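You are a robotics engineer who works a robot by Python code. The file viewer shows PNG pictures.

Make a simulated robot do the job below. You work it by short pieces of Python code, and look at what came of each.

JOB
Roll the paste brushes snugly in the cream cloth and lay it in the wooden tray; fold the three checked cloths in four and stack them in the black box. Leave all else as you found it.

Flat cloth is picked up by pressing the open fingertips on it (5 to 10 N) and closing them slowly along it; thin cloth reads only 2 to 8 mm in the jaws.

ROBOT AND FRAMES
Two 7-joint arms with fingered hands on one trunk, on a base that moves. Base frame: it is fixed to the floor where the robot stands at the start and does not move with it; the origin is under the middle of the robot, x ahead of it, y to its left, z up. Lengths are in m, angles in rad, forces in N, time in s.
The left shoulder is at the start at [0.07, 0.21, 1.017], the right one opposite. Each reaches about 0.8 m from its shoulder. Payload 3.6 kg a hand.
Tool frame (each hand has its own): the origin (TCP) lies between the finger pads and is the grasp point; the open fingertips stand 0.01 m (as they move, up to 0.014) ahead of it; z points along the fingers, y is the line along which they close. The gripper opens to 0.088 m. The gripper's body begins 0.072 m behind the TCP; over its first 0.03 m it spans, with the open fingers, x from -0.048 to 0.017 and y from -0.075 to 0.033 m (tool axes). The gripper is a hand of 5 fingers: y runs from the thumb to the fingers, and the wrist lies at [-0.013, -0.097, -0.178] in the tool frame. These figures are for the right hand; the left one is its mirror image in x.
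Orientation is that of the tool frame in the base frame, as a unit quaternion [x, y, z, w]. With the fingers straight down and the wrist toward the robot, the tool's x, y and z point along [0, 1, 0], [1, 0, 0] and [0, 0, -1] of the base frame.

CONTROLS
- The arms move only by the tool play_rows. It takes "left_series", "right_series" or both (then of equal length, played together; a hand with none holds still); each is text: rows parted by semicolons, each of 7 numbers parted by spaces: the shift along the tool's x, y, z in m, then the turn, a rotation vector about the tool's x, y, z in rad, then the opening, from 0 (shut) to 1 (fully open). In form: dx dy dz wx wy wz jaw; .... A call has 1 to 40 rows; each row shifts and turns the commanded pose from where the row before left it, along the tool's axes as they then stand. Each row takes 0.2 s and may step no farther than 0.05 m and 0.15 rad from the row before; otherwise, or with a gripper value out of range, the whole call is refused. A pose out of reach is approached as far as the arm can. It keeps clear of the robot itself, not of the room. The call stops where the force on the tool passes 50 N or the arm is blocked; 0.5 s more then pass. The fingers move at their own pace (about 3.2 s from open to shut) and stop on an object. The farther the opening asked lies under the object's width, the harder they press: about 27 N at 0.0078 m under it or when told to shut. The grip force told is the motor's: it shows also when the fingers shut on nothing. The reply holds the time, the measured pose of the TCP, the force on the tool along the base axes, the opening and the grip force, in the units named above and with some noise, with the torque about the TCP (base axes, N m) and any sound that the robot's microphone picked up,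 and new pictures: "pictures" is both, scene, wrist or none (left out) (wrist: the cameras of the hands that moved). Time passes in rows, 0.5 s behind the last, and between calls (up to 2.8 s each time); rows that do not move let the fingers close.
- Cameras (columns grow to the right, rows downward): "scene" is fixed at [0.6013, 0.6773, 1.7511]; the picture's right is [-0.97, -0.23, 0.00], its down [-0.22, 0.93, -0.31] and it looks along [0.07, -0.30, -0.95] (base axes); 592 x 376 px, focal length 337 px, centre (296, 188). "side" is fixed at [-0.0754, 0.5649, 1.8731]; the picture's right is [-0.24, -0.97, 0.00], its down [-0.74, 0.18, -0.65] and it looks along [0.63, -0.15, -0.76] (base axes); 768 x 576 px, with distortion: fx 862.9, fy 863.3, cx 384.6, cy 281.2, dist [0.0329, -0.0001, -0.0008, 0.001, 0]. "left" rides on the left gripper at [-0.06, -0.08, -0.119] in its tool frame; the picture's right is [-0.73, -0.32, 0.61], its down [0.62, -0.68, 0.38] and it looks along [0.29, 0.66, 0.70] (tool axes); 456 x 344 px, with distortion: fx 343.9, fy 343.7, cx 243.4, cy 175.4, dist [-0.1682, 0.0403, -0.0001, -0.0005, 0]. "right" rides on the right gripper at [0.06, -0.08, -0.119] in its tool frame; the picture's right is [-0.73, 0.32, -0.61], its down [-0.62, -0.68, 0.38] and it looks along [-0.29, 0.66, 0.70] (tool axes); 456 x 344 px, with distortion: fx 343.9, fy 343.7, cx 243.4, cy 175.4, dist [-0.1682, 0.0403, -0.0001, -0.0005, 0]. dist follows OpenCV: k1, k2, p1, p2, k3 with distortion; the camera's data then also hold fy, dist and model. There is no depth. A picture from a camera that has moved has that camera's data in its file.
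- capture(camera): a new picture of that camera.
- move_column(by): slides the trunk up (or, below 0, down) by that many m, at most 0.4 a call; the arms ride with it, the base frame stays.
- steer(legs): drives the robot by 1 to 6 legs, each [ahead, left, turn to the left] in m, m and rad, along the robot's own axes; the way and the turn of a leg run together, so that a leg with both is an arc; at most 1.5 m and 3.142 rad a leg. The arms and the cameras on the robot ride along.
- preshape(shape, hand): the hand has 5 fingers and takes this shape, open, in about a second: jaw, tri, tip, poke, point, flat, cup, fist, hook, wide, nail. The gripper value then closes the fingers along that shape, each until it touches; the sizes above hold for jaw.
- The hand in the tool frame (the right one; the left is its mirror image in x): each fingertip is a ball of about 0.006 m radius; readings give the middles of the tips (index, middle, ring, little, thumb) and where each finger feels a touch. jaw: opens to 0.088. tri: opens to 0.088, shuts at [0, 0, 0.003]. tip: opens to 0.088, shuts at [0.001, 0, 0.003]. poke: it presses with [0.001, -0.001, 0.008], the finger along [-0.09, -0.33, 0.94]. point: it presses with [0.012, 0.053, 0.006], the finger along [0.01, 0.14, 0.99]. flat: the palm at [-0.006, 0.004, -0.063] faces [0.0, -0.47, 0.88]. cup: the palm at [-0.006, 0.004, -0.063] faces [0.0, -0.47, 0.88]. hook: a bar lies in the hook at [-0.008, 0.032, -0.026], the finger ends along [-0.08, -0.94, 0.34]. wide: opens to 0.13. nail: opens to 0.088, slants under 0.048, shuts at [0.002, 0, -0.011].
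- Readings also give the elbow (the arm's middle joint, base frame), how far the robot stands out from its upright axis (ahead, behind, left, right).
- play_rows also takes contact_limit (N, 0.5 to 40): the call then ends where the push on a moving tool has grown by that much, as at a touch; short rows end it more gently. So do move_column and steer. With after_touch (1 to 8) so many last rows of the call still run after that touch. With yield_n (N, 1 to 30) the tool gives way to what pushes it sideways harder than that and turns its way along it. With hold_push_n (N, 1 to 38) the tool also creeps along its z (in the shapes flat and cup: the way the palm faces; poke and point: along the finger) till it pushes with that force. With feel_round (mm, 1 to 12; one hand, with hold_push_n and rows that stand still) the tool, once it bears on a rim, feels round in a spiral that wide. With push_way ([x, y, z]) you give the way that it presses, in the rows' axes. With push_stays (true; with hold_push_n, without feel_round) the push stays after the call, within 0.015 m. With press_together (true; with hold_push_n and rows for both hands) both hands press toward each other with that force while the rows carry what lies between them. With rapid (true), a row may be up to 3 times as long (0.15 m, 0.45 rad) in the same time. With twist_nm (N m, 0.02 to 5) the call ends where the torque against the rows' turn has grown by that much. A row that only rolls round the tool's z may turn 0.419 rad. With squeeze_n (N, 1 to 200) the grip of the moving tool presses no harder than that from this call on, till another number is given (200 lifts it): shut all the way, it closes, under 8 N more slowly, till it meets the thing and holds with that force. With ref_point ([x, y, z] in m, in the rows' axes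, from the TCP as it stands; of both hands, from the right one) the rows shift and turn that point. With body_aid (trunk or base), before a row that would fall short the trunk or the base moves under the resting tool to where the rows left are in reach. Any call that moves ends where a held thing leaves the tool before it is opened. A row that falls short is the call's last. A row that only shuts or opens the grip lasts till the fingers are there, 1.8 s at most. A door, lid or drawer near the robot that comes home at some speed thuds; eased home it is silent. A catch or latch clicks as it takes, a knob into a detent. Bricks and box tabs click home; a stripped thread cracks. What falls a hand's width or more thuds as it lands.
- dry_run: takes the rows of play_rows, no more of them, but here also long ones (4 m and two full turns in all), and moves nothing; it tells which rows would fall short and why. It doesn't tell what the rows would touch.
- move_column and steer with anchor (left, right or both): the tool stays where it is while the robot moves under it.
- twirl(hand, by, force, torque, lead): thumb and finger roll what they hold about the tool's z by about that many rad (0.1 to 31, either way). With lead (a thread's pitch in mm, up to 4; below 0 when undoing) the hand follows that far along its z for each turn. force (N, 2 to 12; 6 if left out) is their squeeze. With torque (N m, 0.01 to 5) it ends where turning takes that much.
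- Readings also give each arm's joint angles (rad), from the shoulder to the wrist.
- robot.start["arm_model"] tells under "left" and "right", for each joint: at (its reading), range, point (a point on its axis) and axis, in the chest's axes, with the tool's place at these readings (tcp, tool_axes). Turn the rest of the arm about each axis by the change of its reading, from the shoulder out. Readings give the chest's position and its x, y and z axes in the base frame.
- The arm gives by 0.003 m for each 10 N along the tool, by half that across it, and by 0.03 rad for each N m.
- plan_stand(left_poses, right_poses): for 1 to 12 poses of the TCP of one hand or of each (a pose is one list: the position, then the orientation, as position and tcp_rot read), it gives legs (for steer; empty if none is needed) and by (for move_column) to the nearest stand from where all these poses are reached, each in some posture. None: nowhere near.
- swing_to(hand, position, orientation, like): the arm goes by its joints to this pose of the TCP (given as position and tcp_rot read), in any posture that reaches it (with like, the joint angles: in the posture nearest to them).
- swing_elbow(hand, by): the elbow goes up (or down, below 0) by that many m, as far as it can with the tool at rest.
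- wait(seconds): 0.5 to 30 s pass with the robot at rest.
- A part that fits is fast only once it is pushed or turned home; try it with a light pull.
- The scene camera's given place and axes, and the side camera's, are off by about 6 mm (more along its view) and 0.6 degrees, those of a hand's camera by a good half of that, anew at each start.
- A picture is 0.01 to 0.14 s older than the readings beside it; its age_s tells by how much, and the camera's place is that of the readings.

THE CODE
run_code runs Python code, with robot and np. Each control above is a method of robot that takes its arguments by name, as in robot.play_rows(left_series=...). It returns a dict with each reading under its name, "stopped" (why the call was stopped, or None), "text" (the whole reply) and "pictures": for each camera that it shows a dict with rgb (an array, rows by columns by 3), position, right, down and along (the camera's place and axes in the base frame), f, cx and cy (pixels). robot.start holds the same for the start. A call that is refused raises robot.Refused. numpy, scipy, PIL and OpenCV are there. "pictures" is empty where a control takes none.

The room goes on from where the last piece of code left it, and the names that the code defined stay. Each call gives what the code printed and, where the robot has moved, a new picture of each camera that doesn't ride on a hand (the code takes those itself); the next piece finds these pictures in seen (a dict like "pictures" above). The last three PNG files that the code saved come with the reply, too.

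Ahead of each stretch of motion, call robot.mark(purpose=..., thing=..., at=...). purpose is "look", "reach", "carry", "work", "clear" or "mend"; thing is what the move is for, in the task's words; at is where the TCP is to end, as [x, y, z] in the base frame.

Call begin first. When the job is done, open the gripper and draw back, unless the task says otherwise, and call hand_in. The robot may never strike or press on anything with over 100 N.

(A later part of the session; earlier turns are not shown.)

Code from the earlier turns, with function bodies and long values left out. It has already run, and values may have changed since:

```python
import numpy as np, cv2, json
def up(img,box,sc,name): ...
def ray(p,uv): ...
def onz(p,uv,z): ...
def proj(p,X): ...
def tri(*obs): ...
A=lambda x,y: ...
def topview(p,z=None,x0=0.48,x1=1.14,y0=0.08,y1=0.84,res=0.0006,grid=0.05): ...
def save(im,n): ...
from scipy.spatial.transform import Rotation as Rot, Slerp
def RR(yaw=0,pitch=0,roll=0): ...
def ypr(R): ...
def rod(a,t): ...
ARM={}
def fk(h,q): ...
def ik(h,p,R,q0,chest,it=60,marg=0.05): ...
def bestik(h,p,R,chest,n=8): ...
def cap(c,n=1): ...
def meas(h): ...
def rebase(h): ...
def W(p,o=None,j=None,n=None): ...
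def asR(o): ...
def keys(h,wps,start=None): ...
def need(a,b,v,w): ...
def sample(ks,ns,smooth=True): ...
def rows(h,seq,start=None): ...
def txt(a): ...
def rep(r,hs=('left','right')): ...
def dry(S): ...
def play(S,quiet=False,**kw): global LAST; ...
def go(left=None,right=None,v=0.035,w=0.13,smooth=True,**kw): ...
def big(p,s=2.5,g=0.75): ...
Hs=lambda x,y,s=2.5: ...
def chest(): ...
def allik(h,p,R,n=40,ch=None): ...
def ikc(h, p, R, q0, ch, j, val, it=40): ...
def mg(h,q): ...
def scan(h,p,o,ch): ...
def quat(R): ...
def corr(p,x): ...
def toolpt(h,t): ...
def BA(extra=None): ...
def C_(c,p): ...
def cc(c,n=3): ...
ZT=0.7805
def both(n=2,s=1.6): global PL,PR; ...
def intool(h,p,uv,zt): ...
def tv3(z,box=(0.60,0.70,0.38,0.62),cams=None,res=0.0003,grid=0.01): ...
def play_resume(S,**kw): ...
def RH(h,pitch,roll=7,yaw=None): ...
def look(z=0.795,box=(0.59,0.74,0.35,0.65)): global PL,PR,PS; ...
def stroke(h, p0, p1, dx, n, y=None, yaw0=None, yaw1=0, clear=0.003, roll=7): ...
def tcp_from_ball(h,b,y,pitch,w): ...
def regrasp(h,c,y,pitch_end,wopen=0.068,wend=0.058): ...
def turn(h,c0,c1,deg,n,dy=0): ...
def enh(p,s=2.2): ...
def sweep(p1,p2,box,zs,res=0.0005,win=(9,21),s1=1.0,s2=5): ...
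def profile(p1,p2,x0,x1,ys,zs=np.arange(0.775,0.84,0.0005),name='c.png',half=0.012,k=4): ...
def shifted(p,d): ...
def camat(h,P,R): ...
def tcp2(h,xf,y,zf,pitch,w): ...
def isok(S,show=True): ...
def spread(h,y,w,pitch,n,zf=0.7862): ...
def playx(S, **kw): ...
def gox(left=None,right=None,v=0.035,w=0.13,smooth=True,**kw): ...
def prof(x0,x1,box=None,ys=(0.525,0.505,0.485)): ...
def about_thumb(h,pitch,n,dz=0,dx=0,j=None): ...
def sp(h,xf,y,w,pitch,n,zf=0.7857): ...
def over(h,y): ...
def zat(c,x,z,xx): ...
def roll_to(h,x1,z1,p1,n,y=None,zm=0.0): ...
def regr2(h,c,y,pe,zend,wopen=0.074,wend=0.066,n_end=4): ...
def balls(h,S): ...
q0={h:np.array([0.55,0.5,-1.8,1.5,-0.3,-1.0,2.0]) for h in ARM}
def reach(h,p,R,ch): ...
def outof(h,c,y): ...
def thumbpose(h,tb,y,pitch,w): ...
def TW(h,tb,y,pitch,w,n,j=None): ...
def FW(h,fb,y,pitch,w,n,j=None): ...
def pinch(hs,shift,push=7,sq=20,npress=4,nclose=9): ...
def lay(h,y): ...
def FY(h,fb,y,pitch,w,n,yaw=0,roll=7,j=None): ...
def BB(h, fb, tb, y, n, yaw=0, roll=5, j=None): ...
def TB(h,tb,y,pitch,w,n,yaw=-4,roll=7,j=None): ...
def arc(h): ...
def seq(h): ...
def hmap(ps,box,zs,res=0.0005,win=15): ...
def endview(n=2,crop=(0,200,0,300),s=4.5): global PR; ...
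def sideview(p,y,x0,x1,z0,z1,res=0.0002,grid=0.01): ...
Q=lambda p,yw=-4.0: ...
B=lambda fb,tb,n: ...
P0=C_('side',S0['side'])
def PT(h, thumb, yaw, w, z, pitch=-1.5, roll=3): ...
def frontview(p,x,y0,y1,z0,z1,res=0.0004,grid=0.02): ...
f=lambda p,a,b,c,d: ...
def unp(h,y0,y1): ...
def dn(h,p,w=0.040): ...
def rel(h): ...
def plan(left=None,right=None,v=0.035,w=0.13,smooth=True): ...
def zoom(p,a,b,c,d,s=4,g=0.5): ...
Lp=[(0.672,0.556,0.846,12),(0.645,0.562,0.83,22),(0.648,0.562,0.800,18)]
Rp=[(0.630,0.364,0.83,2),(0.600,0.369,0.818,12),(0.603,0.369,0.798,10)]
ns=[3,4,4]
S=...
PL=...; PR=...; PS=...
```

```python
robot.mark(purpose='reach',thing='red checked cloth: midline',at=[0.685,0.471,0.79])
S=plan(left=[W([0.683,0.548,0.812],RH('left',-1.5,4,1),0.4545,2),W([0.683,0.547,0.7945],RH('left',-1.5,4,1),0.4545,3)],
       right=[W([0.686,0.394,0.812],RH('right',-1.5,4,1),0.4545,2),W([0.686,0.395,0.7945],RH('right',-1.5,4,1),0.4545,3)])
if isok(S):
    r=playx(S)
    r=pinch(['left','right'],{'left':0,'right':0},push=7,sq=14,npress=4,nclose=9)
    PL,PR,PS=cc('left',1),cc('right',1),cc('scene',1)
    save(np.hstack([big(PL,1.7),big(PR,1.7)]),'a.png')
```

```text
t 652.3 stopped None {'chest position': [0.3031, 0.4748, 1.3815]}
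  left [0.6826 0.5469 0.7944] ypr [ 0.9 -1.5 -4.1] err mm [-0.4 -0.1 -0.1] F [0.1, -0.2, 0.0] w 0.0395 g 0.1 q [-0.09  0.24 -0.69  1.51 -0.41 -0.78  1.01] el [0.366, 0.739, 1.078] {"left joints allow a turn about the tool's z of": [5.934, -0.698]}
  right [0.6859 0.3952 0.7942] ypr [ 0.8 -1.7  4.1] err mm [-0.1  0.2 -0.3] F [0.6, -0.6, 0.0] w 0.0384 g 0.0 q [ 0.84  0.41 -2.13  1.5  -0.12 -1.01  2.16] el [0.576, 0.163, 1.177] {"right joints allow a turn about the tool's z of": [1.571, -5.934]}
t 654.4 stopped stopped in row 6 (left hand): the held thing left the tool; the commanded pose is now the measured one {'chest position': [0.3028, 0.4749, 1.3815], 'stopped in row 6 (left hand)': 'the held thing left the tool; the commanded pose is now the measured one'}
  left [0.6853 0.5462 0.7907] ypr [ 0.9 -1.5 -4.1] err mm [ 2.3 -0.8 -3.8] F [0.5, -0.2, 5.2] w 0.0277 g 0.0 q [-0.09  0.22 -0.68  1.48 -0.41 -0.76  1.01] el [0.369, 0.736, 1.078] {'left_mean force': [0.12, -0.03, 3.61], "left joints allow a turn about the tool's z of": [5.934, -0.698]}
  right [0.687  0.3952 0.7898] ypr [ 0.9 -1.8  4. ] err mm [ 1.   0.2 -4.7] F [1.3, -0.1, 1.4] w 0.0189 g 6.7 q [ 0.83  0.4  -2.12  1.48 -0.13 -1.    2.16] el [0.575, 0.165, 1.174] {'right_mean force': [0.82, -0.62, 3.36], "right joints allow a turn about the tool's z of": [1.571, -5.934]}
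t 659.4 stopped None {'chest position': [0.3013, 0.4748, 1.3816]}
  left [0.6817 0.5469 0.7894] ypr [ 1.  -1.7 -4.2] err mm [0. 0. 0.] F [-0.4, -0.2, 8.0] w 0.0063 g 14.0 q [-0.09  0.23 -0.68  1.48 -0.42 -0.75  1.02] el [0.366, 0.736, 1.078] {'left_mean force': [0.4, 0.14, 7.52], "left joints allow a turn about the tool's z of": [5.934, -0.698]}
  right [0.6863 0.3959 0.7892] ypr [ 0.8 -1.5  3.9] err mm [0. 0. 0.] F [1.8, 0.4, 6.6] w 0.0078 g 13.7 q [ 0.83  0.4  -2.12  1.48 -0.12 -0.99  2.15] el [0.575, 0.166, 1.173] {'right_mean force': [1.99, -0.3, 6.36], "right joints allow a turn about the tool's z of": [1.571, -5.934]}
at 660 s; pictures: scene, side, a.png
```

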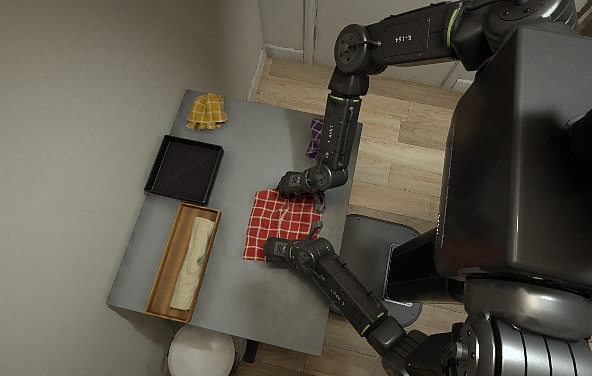

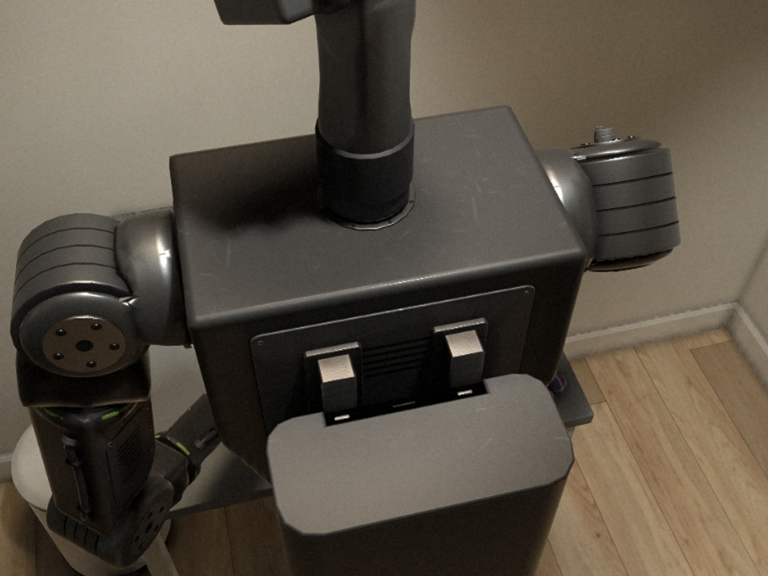

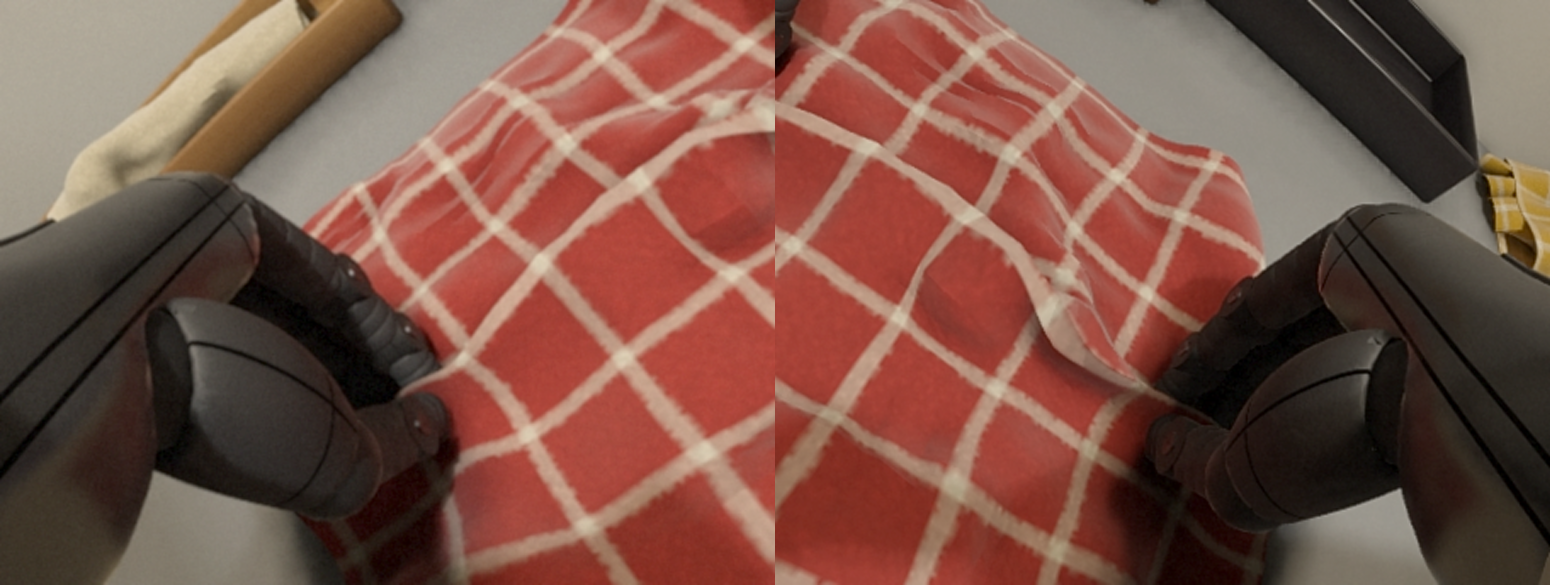

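```python
robot.mark(purpose='work',thing='red checked cloth: first fold',at=[0.78,0.42,0.93])
S=plan(left=[W([0.682,0.547,0.805],RH('left',-1,4,1),0,2),W([0.686,0.547,0.87],RH('left',0,4,0),0,4),W([0.72,0.535,0.925],RH('left',0,4,0),0,3),W([0.785,0.490,0.94],RH('left',0,4,0),0,4)],
       right=[W([0.686,0.396,0.805],RH('right',-1,4,1),0,2),W([0.687,0.393,0.87],RH('right',0,4,0),0,4),W([0.72,0.379,0.925],RH('right',0,4,0),0,3),W([0.785,0.334,0.94],RH('right',0,4,0),0,4)])
if isok(S):
    r=play(S)
    PL,PR,PS=cc('left',1),cc('right',1),cc('scene',3)
    save(np.hstack([big(PL,1.7),big(PR,1.7)]),'a.png');save(zoom(PS,120,260,190,340,6,0.75),'b.png')
for ch in (1.38,1.30,1.26,1.22,1.18):
    print(ch,[ (reach('left',[x,0.2765,z],RH('left',p,4,0),[0.303,0.4748,ch]),reach('right',[x,0.1205,z],RH('right',p,4,0),[0.303,0.4748,ch])) for x,z,p in [(0.88,0.92,0),(0.82,0.872,-13),(0.74,0.803,-31),(0.70,0.82,-31)]])
```

```text
t 663.5 stopped None {'chest position': [0.3041, 0.4742, 1.3816]}
  left [0.7856 0.4893 0.936 ] ypr [-0.   0.2 -3.8] err mm [ 0.6 -0.7 -4. ] F [-0.1, -0.6, 0.2] w 0.0055 g 14.1 q [ 0.22  0.11 -0.68  1.66 -0.16 -1.23  0.76] el [0.461, 0.699, 1.087] {"left joints allow a turn about the tool's z of": [2.618, -0.349]}
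  right [0.7844 0.3327 0.9375] ypr [ 0.3 -0.2  4.2] err mm [-0.6 -1.3 -2.5] F [1.1, 0.1, -0.4] w 0.0076 g 14.1 q [ 1.24  0.7  -2.07  1.81  0.27 -0.91  1.84] el [0.603, 0.086, 1.288] {"right joints allow a turn about the tool's z of": [2.094, -6.109]}
1.38 [('X121', '0.54/q4=1.2'), ('X137', '0.90/q4=1.3'), ('X206', 'X2'), ('X155', '0.24/q4=1.3')]
1.3 [('X61', '0.64/q4=1.4'), ('0.09/q4=0.9', '0.82/q4=1.6'), ('X18', '0.56/q4=1.5'), ('0.09/q4=0.9', '0.46/q4=1.7')]
1.26 [('X21', '0.70/q4=1.5'), ('0.13/q4=1.0', '0.76/q4=1.7'), ('0.10/q4=1.0', '0.48/q4=1.7'), ('0.12/q4=1.2', '0.48/q4=1.8')]
1.22 [('X1', '0.74/q4=1.6'), ('0.13/q4=1.2', '0.67/q4=1.8'), ('0.13/q4=1.2', '0.55/q4=1.8'), ('0.13/q4=1.3', '0.53/q4=2.0')]
1.18 [('0.08/q4=0.9', '0.67/q4=1.6'), ('0.12/q4=1.2', '0.59/q4=1.9'), ('0.12/q4=1.3', '0.53/q4=2.0'), ('0.11/q4=1.4', '0.40/q4=2.1')]
at 663 s; pictures: scene, side, a.png, b.png
```

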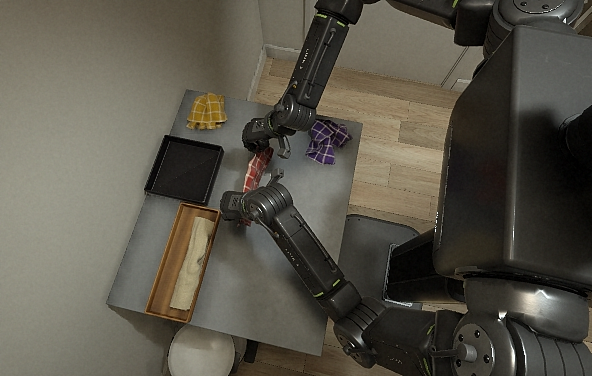

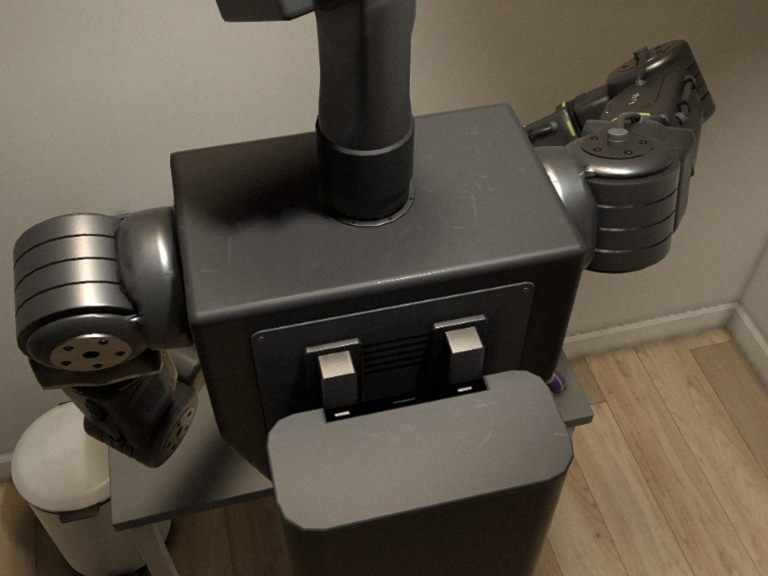

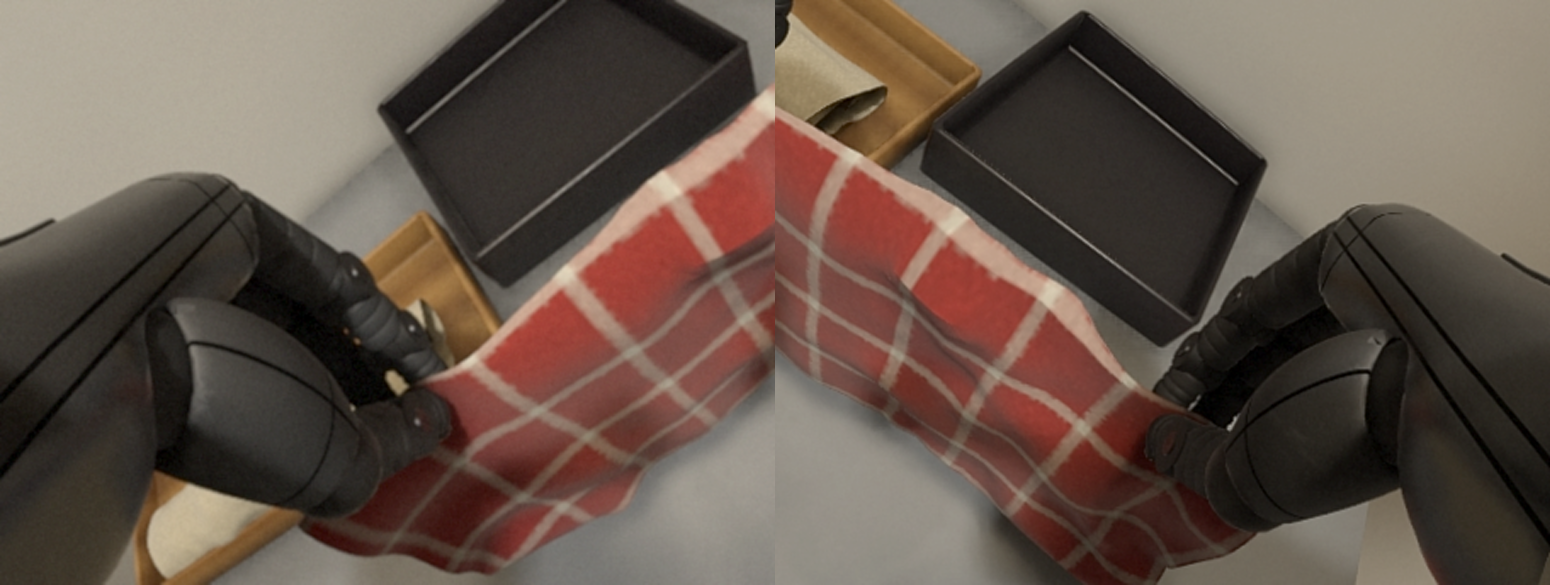

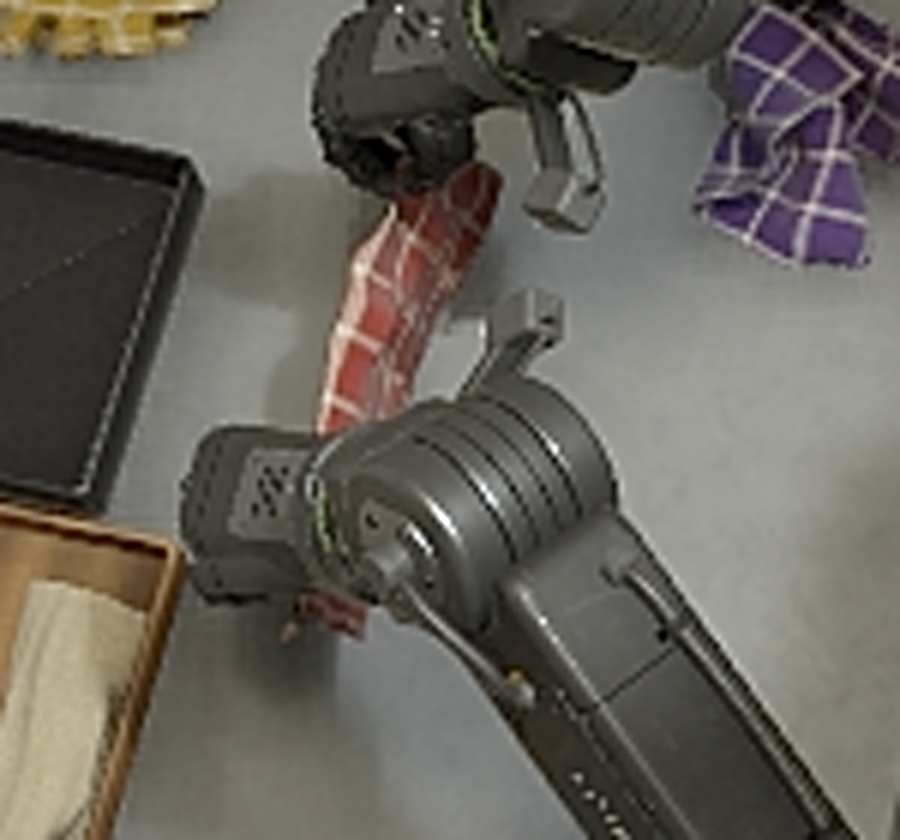

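```python
robot.mark(purpose='carry',thing='red checked cloth: doubled, to the table edge',at=[0.88,0.20,0.92])
r=robot.move_column(by=-0.18,anchor='both');LAST=r;rebase('left');rebase('right');rep(r)
def two(path,yc,sep=0.156,yaw=0,roll=4,j=0):
    return dict(left=[W([x,yc_+sep/2,z],RH('left',p,roll,yaw),j,n) for (x,z,p,n),yc_ in zip(path,np.broadcast_to(yc,len(path)))],
                right=[W([x,yc_-sep/2,z],RH('right',p,roll,yaw),j,n) for (x,z,p,n),yc_ in zip(path,np.broadcast_to(yc,len(path)))])
S=plan(**two([(0.83,0.935,0,4),(0.875,0.925,0,5)],[0.32,0.20]))
print(isok(S))
S2=plan(**two([(0.83,0.935,0,4),(0.875,0.925,0,5),(0.882,0.906,0,2),(0.865,0.888,-7,2),(0.835,0.870,-13,2),(0.785,0.828,-24,4),(0.748,0.801,-31,4)],[0.32]+[0.20]*6))
print(isok(S2))
```

```text
t 665.4 stopped None {'chest position': [0.3041, 0.4743, 1.3174]}
  left [0.7858 0.4893 0.9356] ypr [-0.   0.2 -3.8] err mm [0. 0. 0.] F [0.0, -0.3, -0.3] w 0.0055 g 14.2 q [ 0.18 -0.02 -0.54  1.83 -0.21 -1.41  0.56] el [0.452, 0.663, 1.021] {'left hand out of reach, approached as far as the arm can': 'row 1'}
  right [0.7853 0.3332 0.9368] ypr [ 0.3 -0.2  4.2] err mm [0. 0. 0.] F [1.2, 0.0, -0.4] w 0.0076 g 13.8 q [ 1.4   0.76 -2.06  1.98  0.41 -0.99  1.77] el [0.602, 0.07, 1.263] {}
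DRY: left hand would fall short: row 9 (row 9: the arm would meet the robot's body; short by 0.021 m and 0.0 rad; the last pose is in reach with the trunk moved by -0.05 m; with body_aid the robot looks for a place from which the rows are in reach)
False
DRY: left hand would fall short: row 8, 9, 19, 20, 21, 22, 23 (row 8: the arm would meet the robot's body; short by 0.015 m and 0.0 rad; the last pose is in reach with the trunk moved by -0.55 m; with body_aid the robot looks for a place from which the rows are in reach)
False
at 665 s; pictures: scene, side
```

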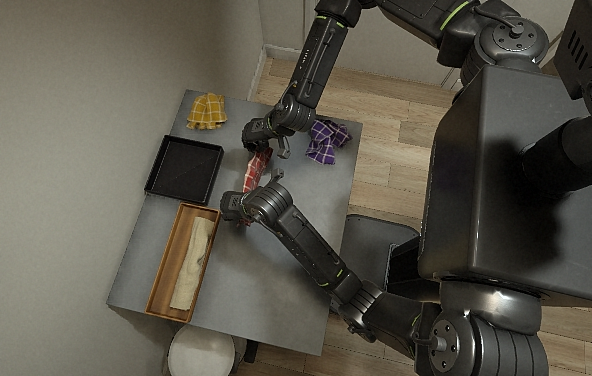

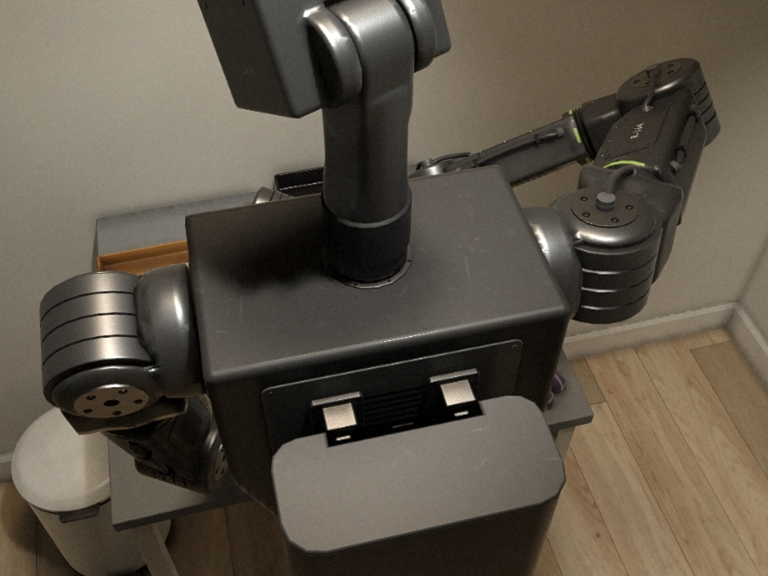

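```python
print(ARM['left']['rng'].T, q0)
for ch in (1.317,1.26,1.22,1.18):
    for (x,y,z,p) in [(0.786,0.489,0.936,0),(0.875,0.278,0.925,0),(0.748,0.278,0.801,-31),(0.70,0.278,0.82,-31)]:
        q,e,pts=ik('left',np.array([x,y,z]),RH('left',p,4,0),q0['left'],np.array([0.303,0.4748,ch]),it=120)
        print(ch,(x,y,z,p),np.round(q,2),round(e,4),np.round(pts[3],3))
```

```text
[[-1.1519 -0.4014 -2.5656  0.0349 -2.8623 -1.4137 -3.002 ]
 [ 2.9671  2.5656  2.5656  2.5133  2.8623  1.4137  3.002 ]] {'left': array([ 0.55,  0.5 , -1.8 ,  1.5 , -0.3 , -1.  ,  2.  ]), 'right': array([ 0.55,  0.5 , -1.8 ,  1.5 , -0.3 , -1.  ,  2.  ])}
1.317 (0.786, 0.489, 0.936, 0) [ 1.26  0.42 -1.89  1.81  0.48 -1.21  1.78] 0.0003 [0.647 0.783 1.221]
1.317 (0.875, 0.278, 0.925, 0) [ 1.08 -0.35 -1.56  0.55  0.52 -0.97  1.32] 0.0587 [0.616 0.551 1.187]
1.317 (0.748, 0.278, 0.801, -31) [ 0.44 -0.35 -1.53  0.54 -0.9  -1.07  2.05] 0.0623 [0.491 0.551 1.067]
1.317 (0.7, 0.278, 0.82, -31) [ 0.28 -0.33 -1.4   0.84 -1.05 -1.16  1.87] 0.0011 [0.454 0.558 1.049]
1.26 (0.786, 0.489, 0.936, 0) [ 1.49  0.41 -1.98  1.93  0.64 -1.22  1.85] 0.0003 [0.661 0.782 1.227]
1.26 (0.875, 0.278, 0.925, 0) [ 1.21 -0.35 -1.6   0.75  0.65 -1.11  1.36] 0.0017 [0.631 0.551 1.163]
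1.26 (0.748, 0.278, 0.801, -31) [ 0.4  -0.3  -1.38  0.94 -0.91 -1.16  1.75] 0.0007 [0.487 0.565 1.001]
1.26 (0.7, 0.278, 0.82, -31) [ 0.18 -0.27 -1.24  1.16 -1.11 -1.18  1.58] 0.0005 [0.433 0.575 0.979]
1.22 (0.786, 0.489, 0.936, 0) [ 1.64  0.41 -2.    1.98  0.76 -1.21  1.87] 0.0003 [0.663 0.782 1.228]
1.22 (0.875, 0.278, 0.925, 0) [ 1.34 -0.32 -1.67  0.85  0.8  -1.16  1.4 ] 0.0009 [0.645 0.56  1.154]
1.22 (0.748, 0.278, 0.801, -31) [ 0.34 -0.27 -1.26  1.14 -0.95 -1.18  1.56] 0.0005 [0.475 0.574 0.952]
1.22 (0.7, 0.278, 0.82, -31) [ 0.13 -0.27 -1.19  1.32 -1.11 -1.19  1.42] 0.0005 [0.42  0.576 0.936]
1.18 (0.786, 0.489, 0.936, 0) [ 1.76  0.42 -2.    2.02  0.88 -1.21  1.86] 0.0003 [0.66  0.783 1.223]
1.18 (0.875, 0.278, 0.925, 0) [ 1.48 -0.3  -1.74  0.92  0.95 -1.18  1.43] 0.0008 [0.654 0.564 1.149]
1.18 (0.748, 0.278, 0.801, -31) [ 0.29 -0.28 -1.18  1.29 -0.96 -1.21  1.39] 0.0005 [0.464 0.575 0.908]
1.18 (0.7, 0.278, 0.82, -31) [ 0.1  -0.29 -1.15  1.46 -1.11 -1.22  1.27] 0.0006 [0.411 0.571 0.896]
at 665 s; pictures: none, as the robot has not moved
```

```python
def ikf(h,p,R,q,ch,fix=2,it=50):
    q=np.array(q,float);p=np.array(p)-ch;idx=[i for i in range(7) if i!=fix]
    for k in range(it):
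        x,Rx,pts,axs=fk(h,q);e=np.r_[p-x,0.3*Rot.from_matrix(R@Rx.T).as_rotvec()]
        if np.linalg.norm(e)<2e-4:break
        J=np.vstack([np.cross(axs,x-pts).T,0.3*axs.T])[:,idx]
        dq=J.T@np.linalg.solve(J@J.T+1e-5*np.eye(6),e);dq*=min(1,0.3/np.abs(dq).max());q[idx]+=dq
    m=ARM[h];return q,np.linalg.norm(e),np.minimum(q-m['rng'][:,0],m['rng'][:,1]-q).min(),pts[3]+ch
def scan(h,p,R,ch):
    out=[];ch=np.array([0.303,0.4748,ch])
    for q3 in np.arange(-0.6,-2.56,-0.2):
        s=q0[h].copy();s[2]=q3
        q,e,mg,el=ikf(h,p,R,s,ch)
        if e<1e-3 and mg>0.01: out.append('%.1f:m%.2f q2=%.2f el(%.2f %.2f %.2f)'%(q3,mg,q[1],*el))
    return out
for ch in (1.26,1.20,1.15):
  for (x,y,z,p) in [(0.875,0.278,0.925,0),(0.748,0.278,0.801,-31),(0.748,0.278,0.801,-15)]:
    print(ch,(x,y,z,p),scan('left',[x,y,z],RH('left',p,4,0),ch))
```

```text
1.26 (0.875, 0.278, 0.925, 0) ['-1.4:m0.03 q2=-0.37 el(0.62 0.55 1.14)', '-1.6:m0.04 q2=-0.36 el(0.63 0.55 1.16)', '-1.8:m0.03 q2=-0.37 el(0.63 0.55 1.18)']
1.26 (0.748, 0.278, 0.801, -31) ['-1.0:m0.02 q2=-0.39 el(0.44 0.55 0.99)', '-1.2:m0.07 q2=-0.33 el(0.46 0.56 1.00)', '-1.4:m0.10 q2=-0.30 el(0.49 0.57 1.00)', '-1.6:m0.11 q2=-0.30 el(0.52 0.57 1.01)', '-1.8:m0.09 q2=-0.31 el(0.54 0.56 1.03)', '-2.0:m0.04 q2=-0.35 el(0.56 0.55 1.05)']
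1.26 (0.748, 0.278, 0.801, -15) ['-1.0:m0.03 q2=-0.37 el(0.46 0.55 1.00)', '-1.2:m0.09 q2=-0.31 el(0.49 0.57 1.00)', '-1.4:m0.13 q2=-0.27 el(0.52 0.57 1.02)', '-1.6:m0.14 q2=-0.26 el(0.55 0.58 1.03)', '-1.8:m0.12 q2=-0.28 el(0.57 0.57 1.06)', '-2.0:m0.08 q2=-0.32 el(0.59 0.56 1.08)', '-2.2:m0.01 q2=-0.39 el(0.60 0.55 1.11)']
1.2 (0.875, 0.278, 0.925, 0) ['-1.2:m0.05 q2=-0.35 el(0.63 0.55 1.09)', '-1.4:m0.08 q2=-0.32 el(0.64 0.56 1.11)', '-1.6:m0.09 q2=-0.31 el(0.65 0.56 1.14)', '-1.8:m0.08 q2=-0.32 el(0.65 0.56 1.16)', '-2.0:m0.04 q2=-0.36 el(0.65 0.55 1.19)']
1.2 (0.748, 0.278, 0.801, -31) ['-1.0:m0.05 q2=-0.35 el(0.43 0.55 0.93)', '-1.2:m0.12 q2=-0.28 el(0.47 0.57 0.93)', '-1.4:m0.10 q2=-0.23 el(0.51 0.58 0.94)']
1.2 (0.748, 0.278, 0.801, -15) ['-1.0:m0.05 q2=-0.35 el(0.46 0.56 0.94)', '-1.2:m0.10 q2=-0.27 el(0.50 0.58 0.94)', '-1.4:m0.02 q2=-0.23 el(0.54 0.59 0.96)', '-2.2:m0.02 q2=-0.38 el(0.63 0.55 1.11)']
1.15 (0.875, 0.278, 0.925, 0) ['-1.4:m0.06 q2=-0.30 el(0.65 0.57 1.09)', '-1.6:m0.11 q2=-0.29 el(0.66 0.57 1.12)', '-1.8:m0.10 q2=-0.31 el(0.66 0.56 1.15)', '-2.0:m0.06 q2=-0.34 el(0.65 0.56 1.18)']
1.15 (0.748, 0.278, 0.801, -31) ['-1.0:m0.04 q2=-0.36 el(0.42 0.55 0.88)', '-1.2:m0.13 q2=-0.27 el(0.47 0.58 0.88)']
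1.15 (0.748, 0.278, 0.801, -15) ['-1.0:m0.04 q2=-0.36 el(0.47 0.55 0.89)']
at 665 s; pictures: none, as the robot has not moved
```

```python
save(big(P0,1.6,0.6),'a.png')
PS=cc('scene',4);PD=cc('side',2)
save(np.hstack([topview(P0,0.0,0.0,1.2,-0.2,1.0,0.0015,0.1),topview(PS,0.15,0.0,1.2,-0.2,1.0,0.0015,0.1)]),'b.png')
save(big(robot.start['pictures']['scene'],2.5,0.6),'c.png')
```

```text
at 665 s; pictures: a.png, b.png, c.png
```

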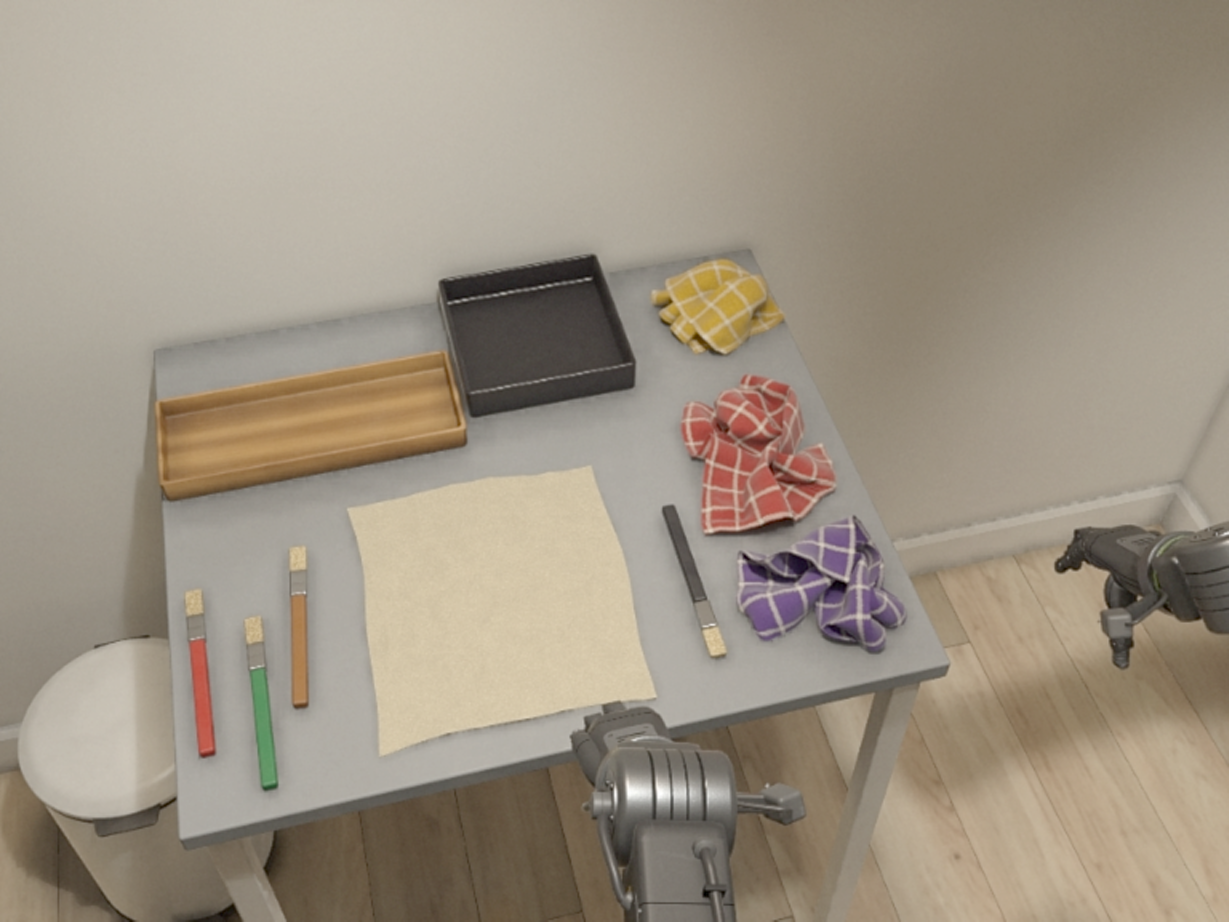

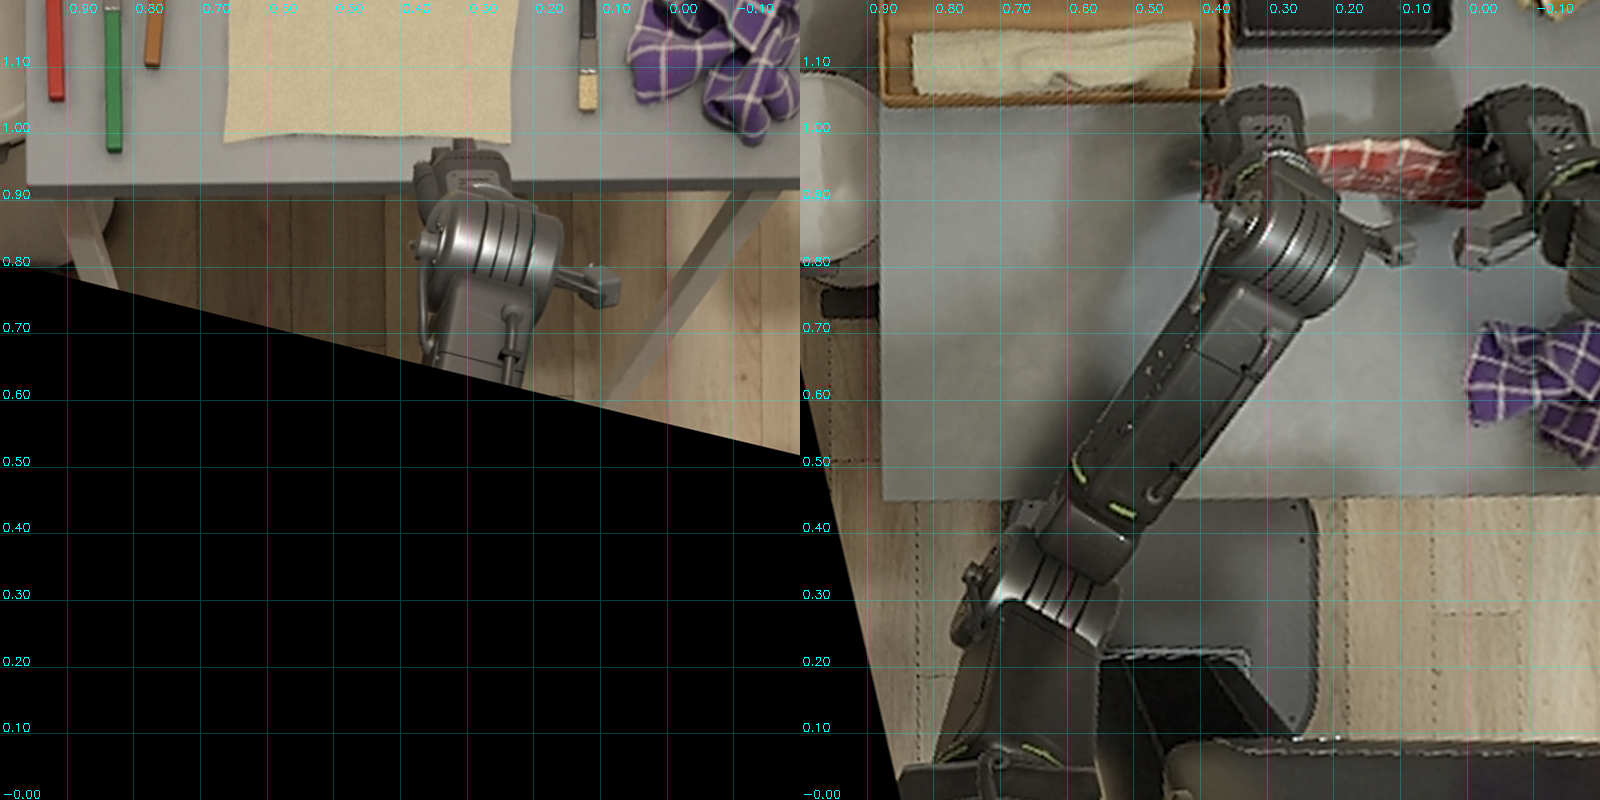

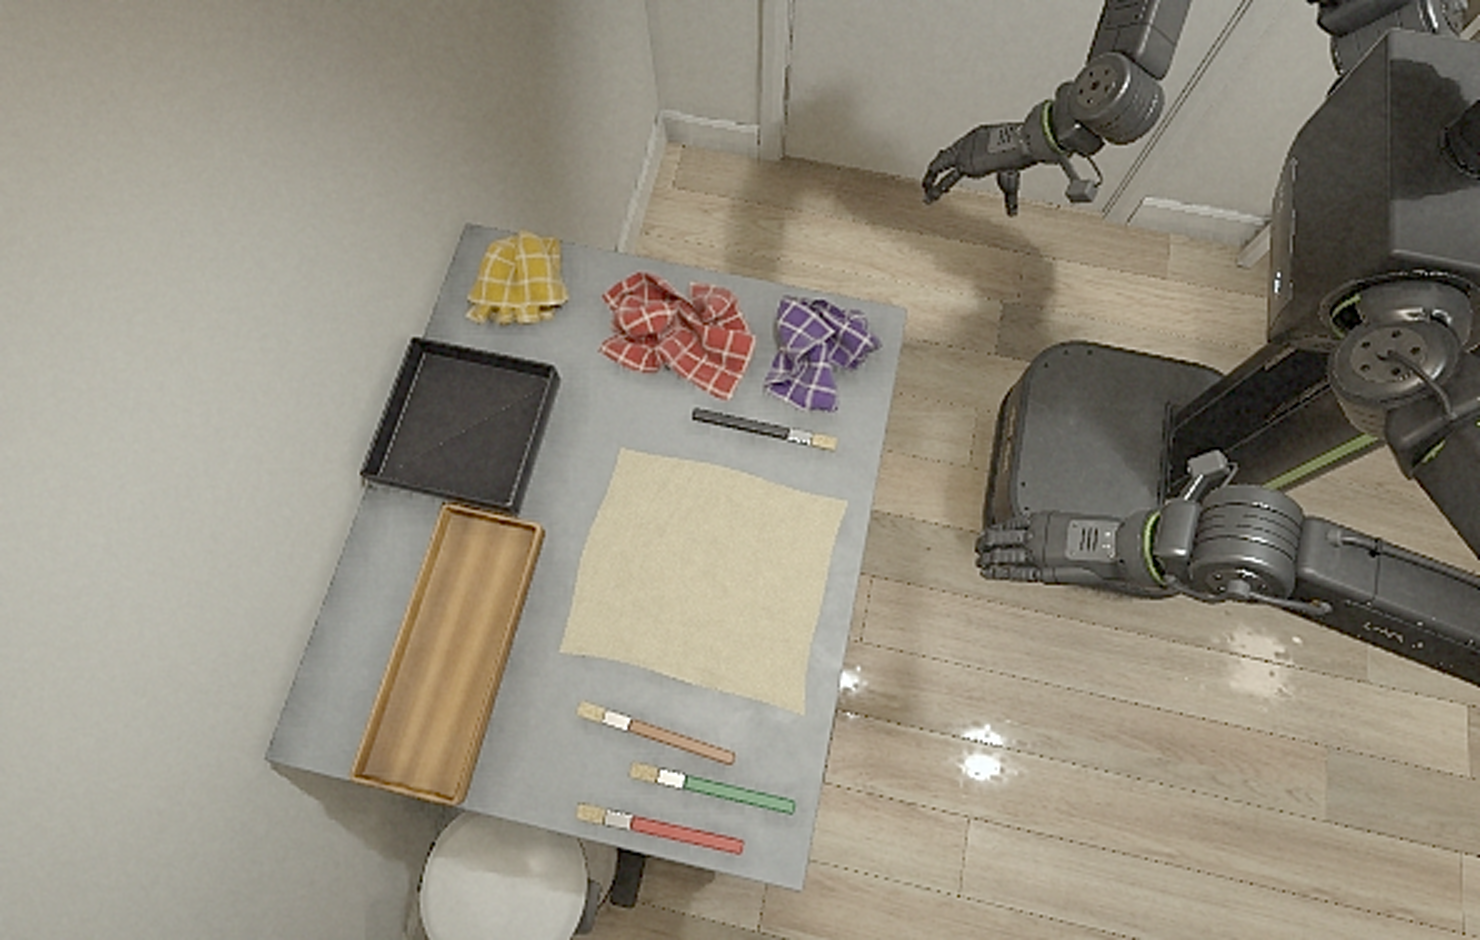

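```python
r=robot.swing_elbow(hand='left',by=0.16);LAST=r;rep(r,['left'])
r=robot.move_column(by=-0.085,anchor='both');LAST=r;rebase('left');rebase('right');rep(r)
def two2(path,yc,ly,lr,sep=0.156,j=0):
    n_=len(path);yc=np.broadcast_to(yc,n_);ly=np.broadcast_to(ly,n_);lr=np.broadcast_to(lr,n_)
    return dict(left=[W([x,yc[i]+sep/2,z],RH('left',p,lr[i],ly[i]),j,n) for i,(x,z,p,n) in enumerate(path)],
                right=[W([x,yc[i]-sep/2,z],RH('right',p,4,0),j,n) for i,(x,z,p,n) in enumerate(path)])
path=[(0.83,0.935,0,4),(0.875,0.925,0,5),(0.882,0.906,0,2),(0.865,0.888,-7,2),(0.835,0.870,-13,2),(0.785,0.828,-24,4),(0.748,0.801,-31,4)]
for ly,lr in [(0,4),(-5,8),(-8,12),(-12,14),(-15,18)]:
    print(ly,lr,isok(plan(**two2(path,[0.32]+[0.20]*6,ly,lr))))
```

```text
t 666.0 stopped None {'chest position': [0.304, 0.474, 1.3174]}
  left [0.7857 0.4889 0.9355] ypr [-0.   0.2 -3.8] err mm [-0.1 -0.4 -0.1] F [-0.2, -0.3, 0.0] w 0.0055 g 13.7 q [ 0.18 -0.02 -0.54  1.82 -0.21 -1.41  0.56] el [0.452, 0.663, 1.021] {'left hand out of reach, approached as far as the arm can': 'row 1'}
t 666.8 stopped None {'chest position': [0.3038, 0.4734, 1.3079]}
  left [0.7859 0.4887 0.936 ] ypr [-0.   0.2 -3.8] err mm [0. 0. 0.] F [-0.1, -0.7, -0.4] w 0.0055 g 13.4 q [ 0.14 -0.13 -0.45  1.85 -0.27 -1.41  0.43] el [0.44, 0.633, 1.012] {'left hand out of reach, approached as far as the arm can': 'row 1'}
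  right [0.7851 0.3326 0.9373] ypr [ 0.2 -0.3  4.3] err mm [0. 0. 0.] F [1.2, 0.2, -0.3] w 0.0076 g 13.7 q [ 1.42  0.77 -2.06  2.    0.44 -1.    1.75] el [0.601, 0.067, 1.259] {}
DRY: left hand would fall short: row 8, 20, 21, 22, 23 (row 8: the arm would meet the robot's body; short by 0.024 m and 0.0 rad; the last pose is in reach with the trunk moved by -0.55 m; with body_aid the robot looks for a place from which the rows are in reach)
0 4 False
DRY: left hand would fall short: row 9, 21, 22, 23 (row 9: the arm would meet the robot's body; short by 0.01 m and 0.0 rad; the last pose is in reach with the trunk moved by -0.1 m; with body_aid the robot looks for a place from which the rows are in reach)
-5 8 False
DRY: left hand would fall short: row 11 (row 11: the arm would meet the robot's body; short by 0.01 m and 0.0 rad; the last pose is in reach with the trunk moved by -0.05 m; with body_aid the robot looks for a place from which the rows are in reach)
-8 12 False
-12 14 True
-15 18 True
at 667 s; pictures: scene, side
```

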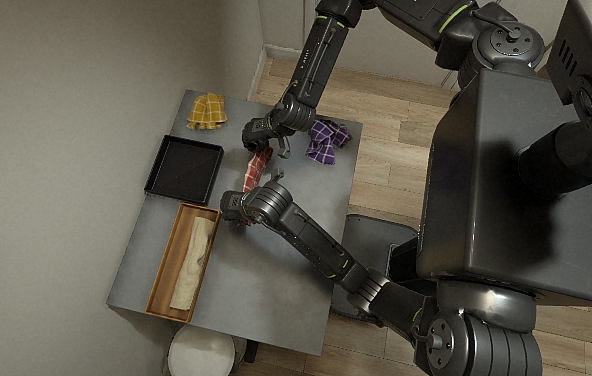

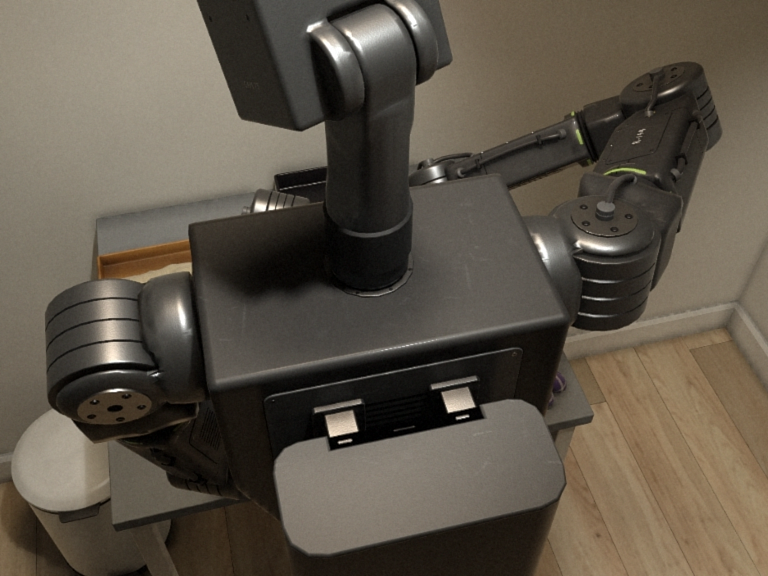

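```python
robot.mark(purpose='carry',thing='red checked cloth: doubled, to the table edge',at=[0.87,0.20,0.92])
def two3(path,yc,ly,lr,ry=0,rot=0,sep=0.156,j=0):
    n_=len(path);B=lambda a:np.broadcast_to(a,n_);yc,ly,lr,ry,rot=map(B,(yc,ly,lr,ry,rot))
    d=[sep/2*np.array([-np.sin(np.radians(a)),np.cos(np.radians(a)),0]) for a in rot]
    return dict(left=[W(np.array([x,yc[i],z])+d[i],RH('left',p,lr[i],ly[i]),j,n) for i,(x,z,p,n) in enumerate(path)],
                right=[W(np.array([x,yc[i],z])-d[i],RH('right',p,4,ry[i]),j,n) for i,(x,z,p,n) in enumerate(path)])
path=[(0.83,0.935,0,4),(0.872,0.925,0,5),(0.878,0.906,0,2),(0.862,0.888,-7,2),(0.832,0.870,-13,2),(0.782,0.828,-24,4),(0.745,0.801,-31,4)]
ycs=[0.32]+[0.20]*6
ok=isok(plan(**two3(path,ycs,[-8]+[-13]*6,[9]+[14]*6,-4,[-2]+[-4]*6)));print(ok)
if ok:
    S=plan(**two3(path[:2],ycs[:2],[-8,-13],[9,14],-4,[-2,-4]))
    r=play(S)
    PL,PR,PS=cc('left',2),cc('right',2),cc('scene',3)
    save(np.hstack([big(PL,1.7),big(PR,1.7)]),'a.png');save(np.hstack([topview(p,ZT,0.64,1.12,0.04,0.36,0.0007,0.02) for p in (PL,PR,PS)]),'b.png')
```

```text
True
t 669.9 stopped None {'chest position': [0.3048, 0.4727, 1.3074]}
  left [0.8778 0.2782 0.9249] ypr [-12.7   0.  -13.7] err mm [ 0.4  0.4 -0.1] F [-0.8, -0.3, -0.8] w 0.0055 g 13.8 q [ 0.95 -0.25 -1.22  0.79  0.43 -0.87  0.99] el [0.613, 0.581, 1.146] {"left joints allow a turn about the tool's z of": [0.524, -0.175]}
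  right [0.8658 0.122  0.9245] ypr [-3.9  0.4  3.8] err mm [-0.8 -0.2 -0.5] F [1.1, 0.2, 0.2] w 0.0076 g 13.6 q [ 1.51  1.01 -2.16  1.53  0.82 -0.44  1.21] el [0.549, 0.016, 1.28] {"right joints allow a turn about the tool's z of": [2.094, -0.175]}
at 670 s; pictures: scene, side, a.png, b.png
```

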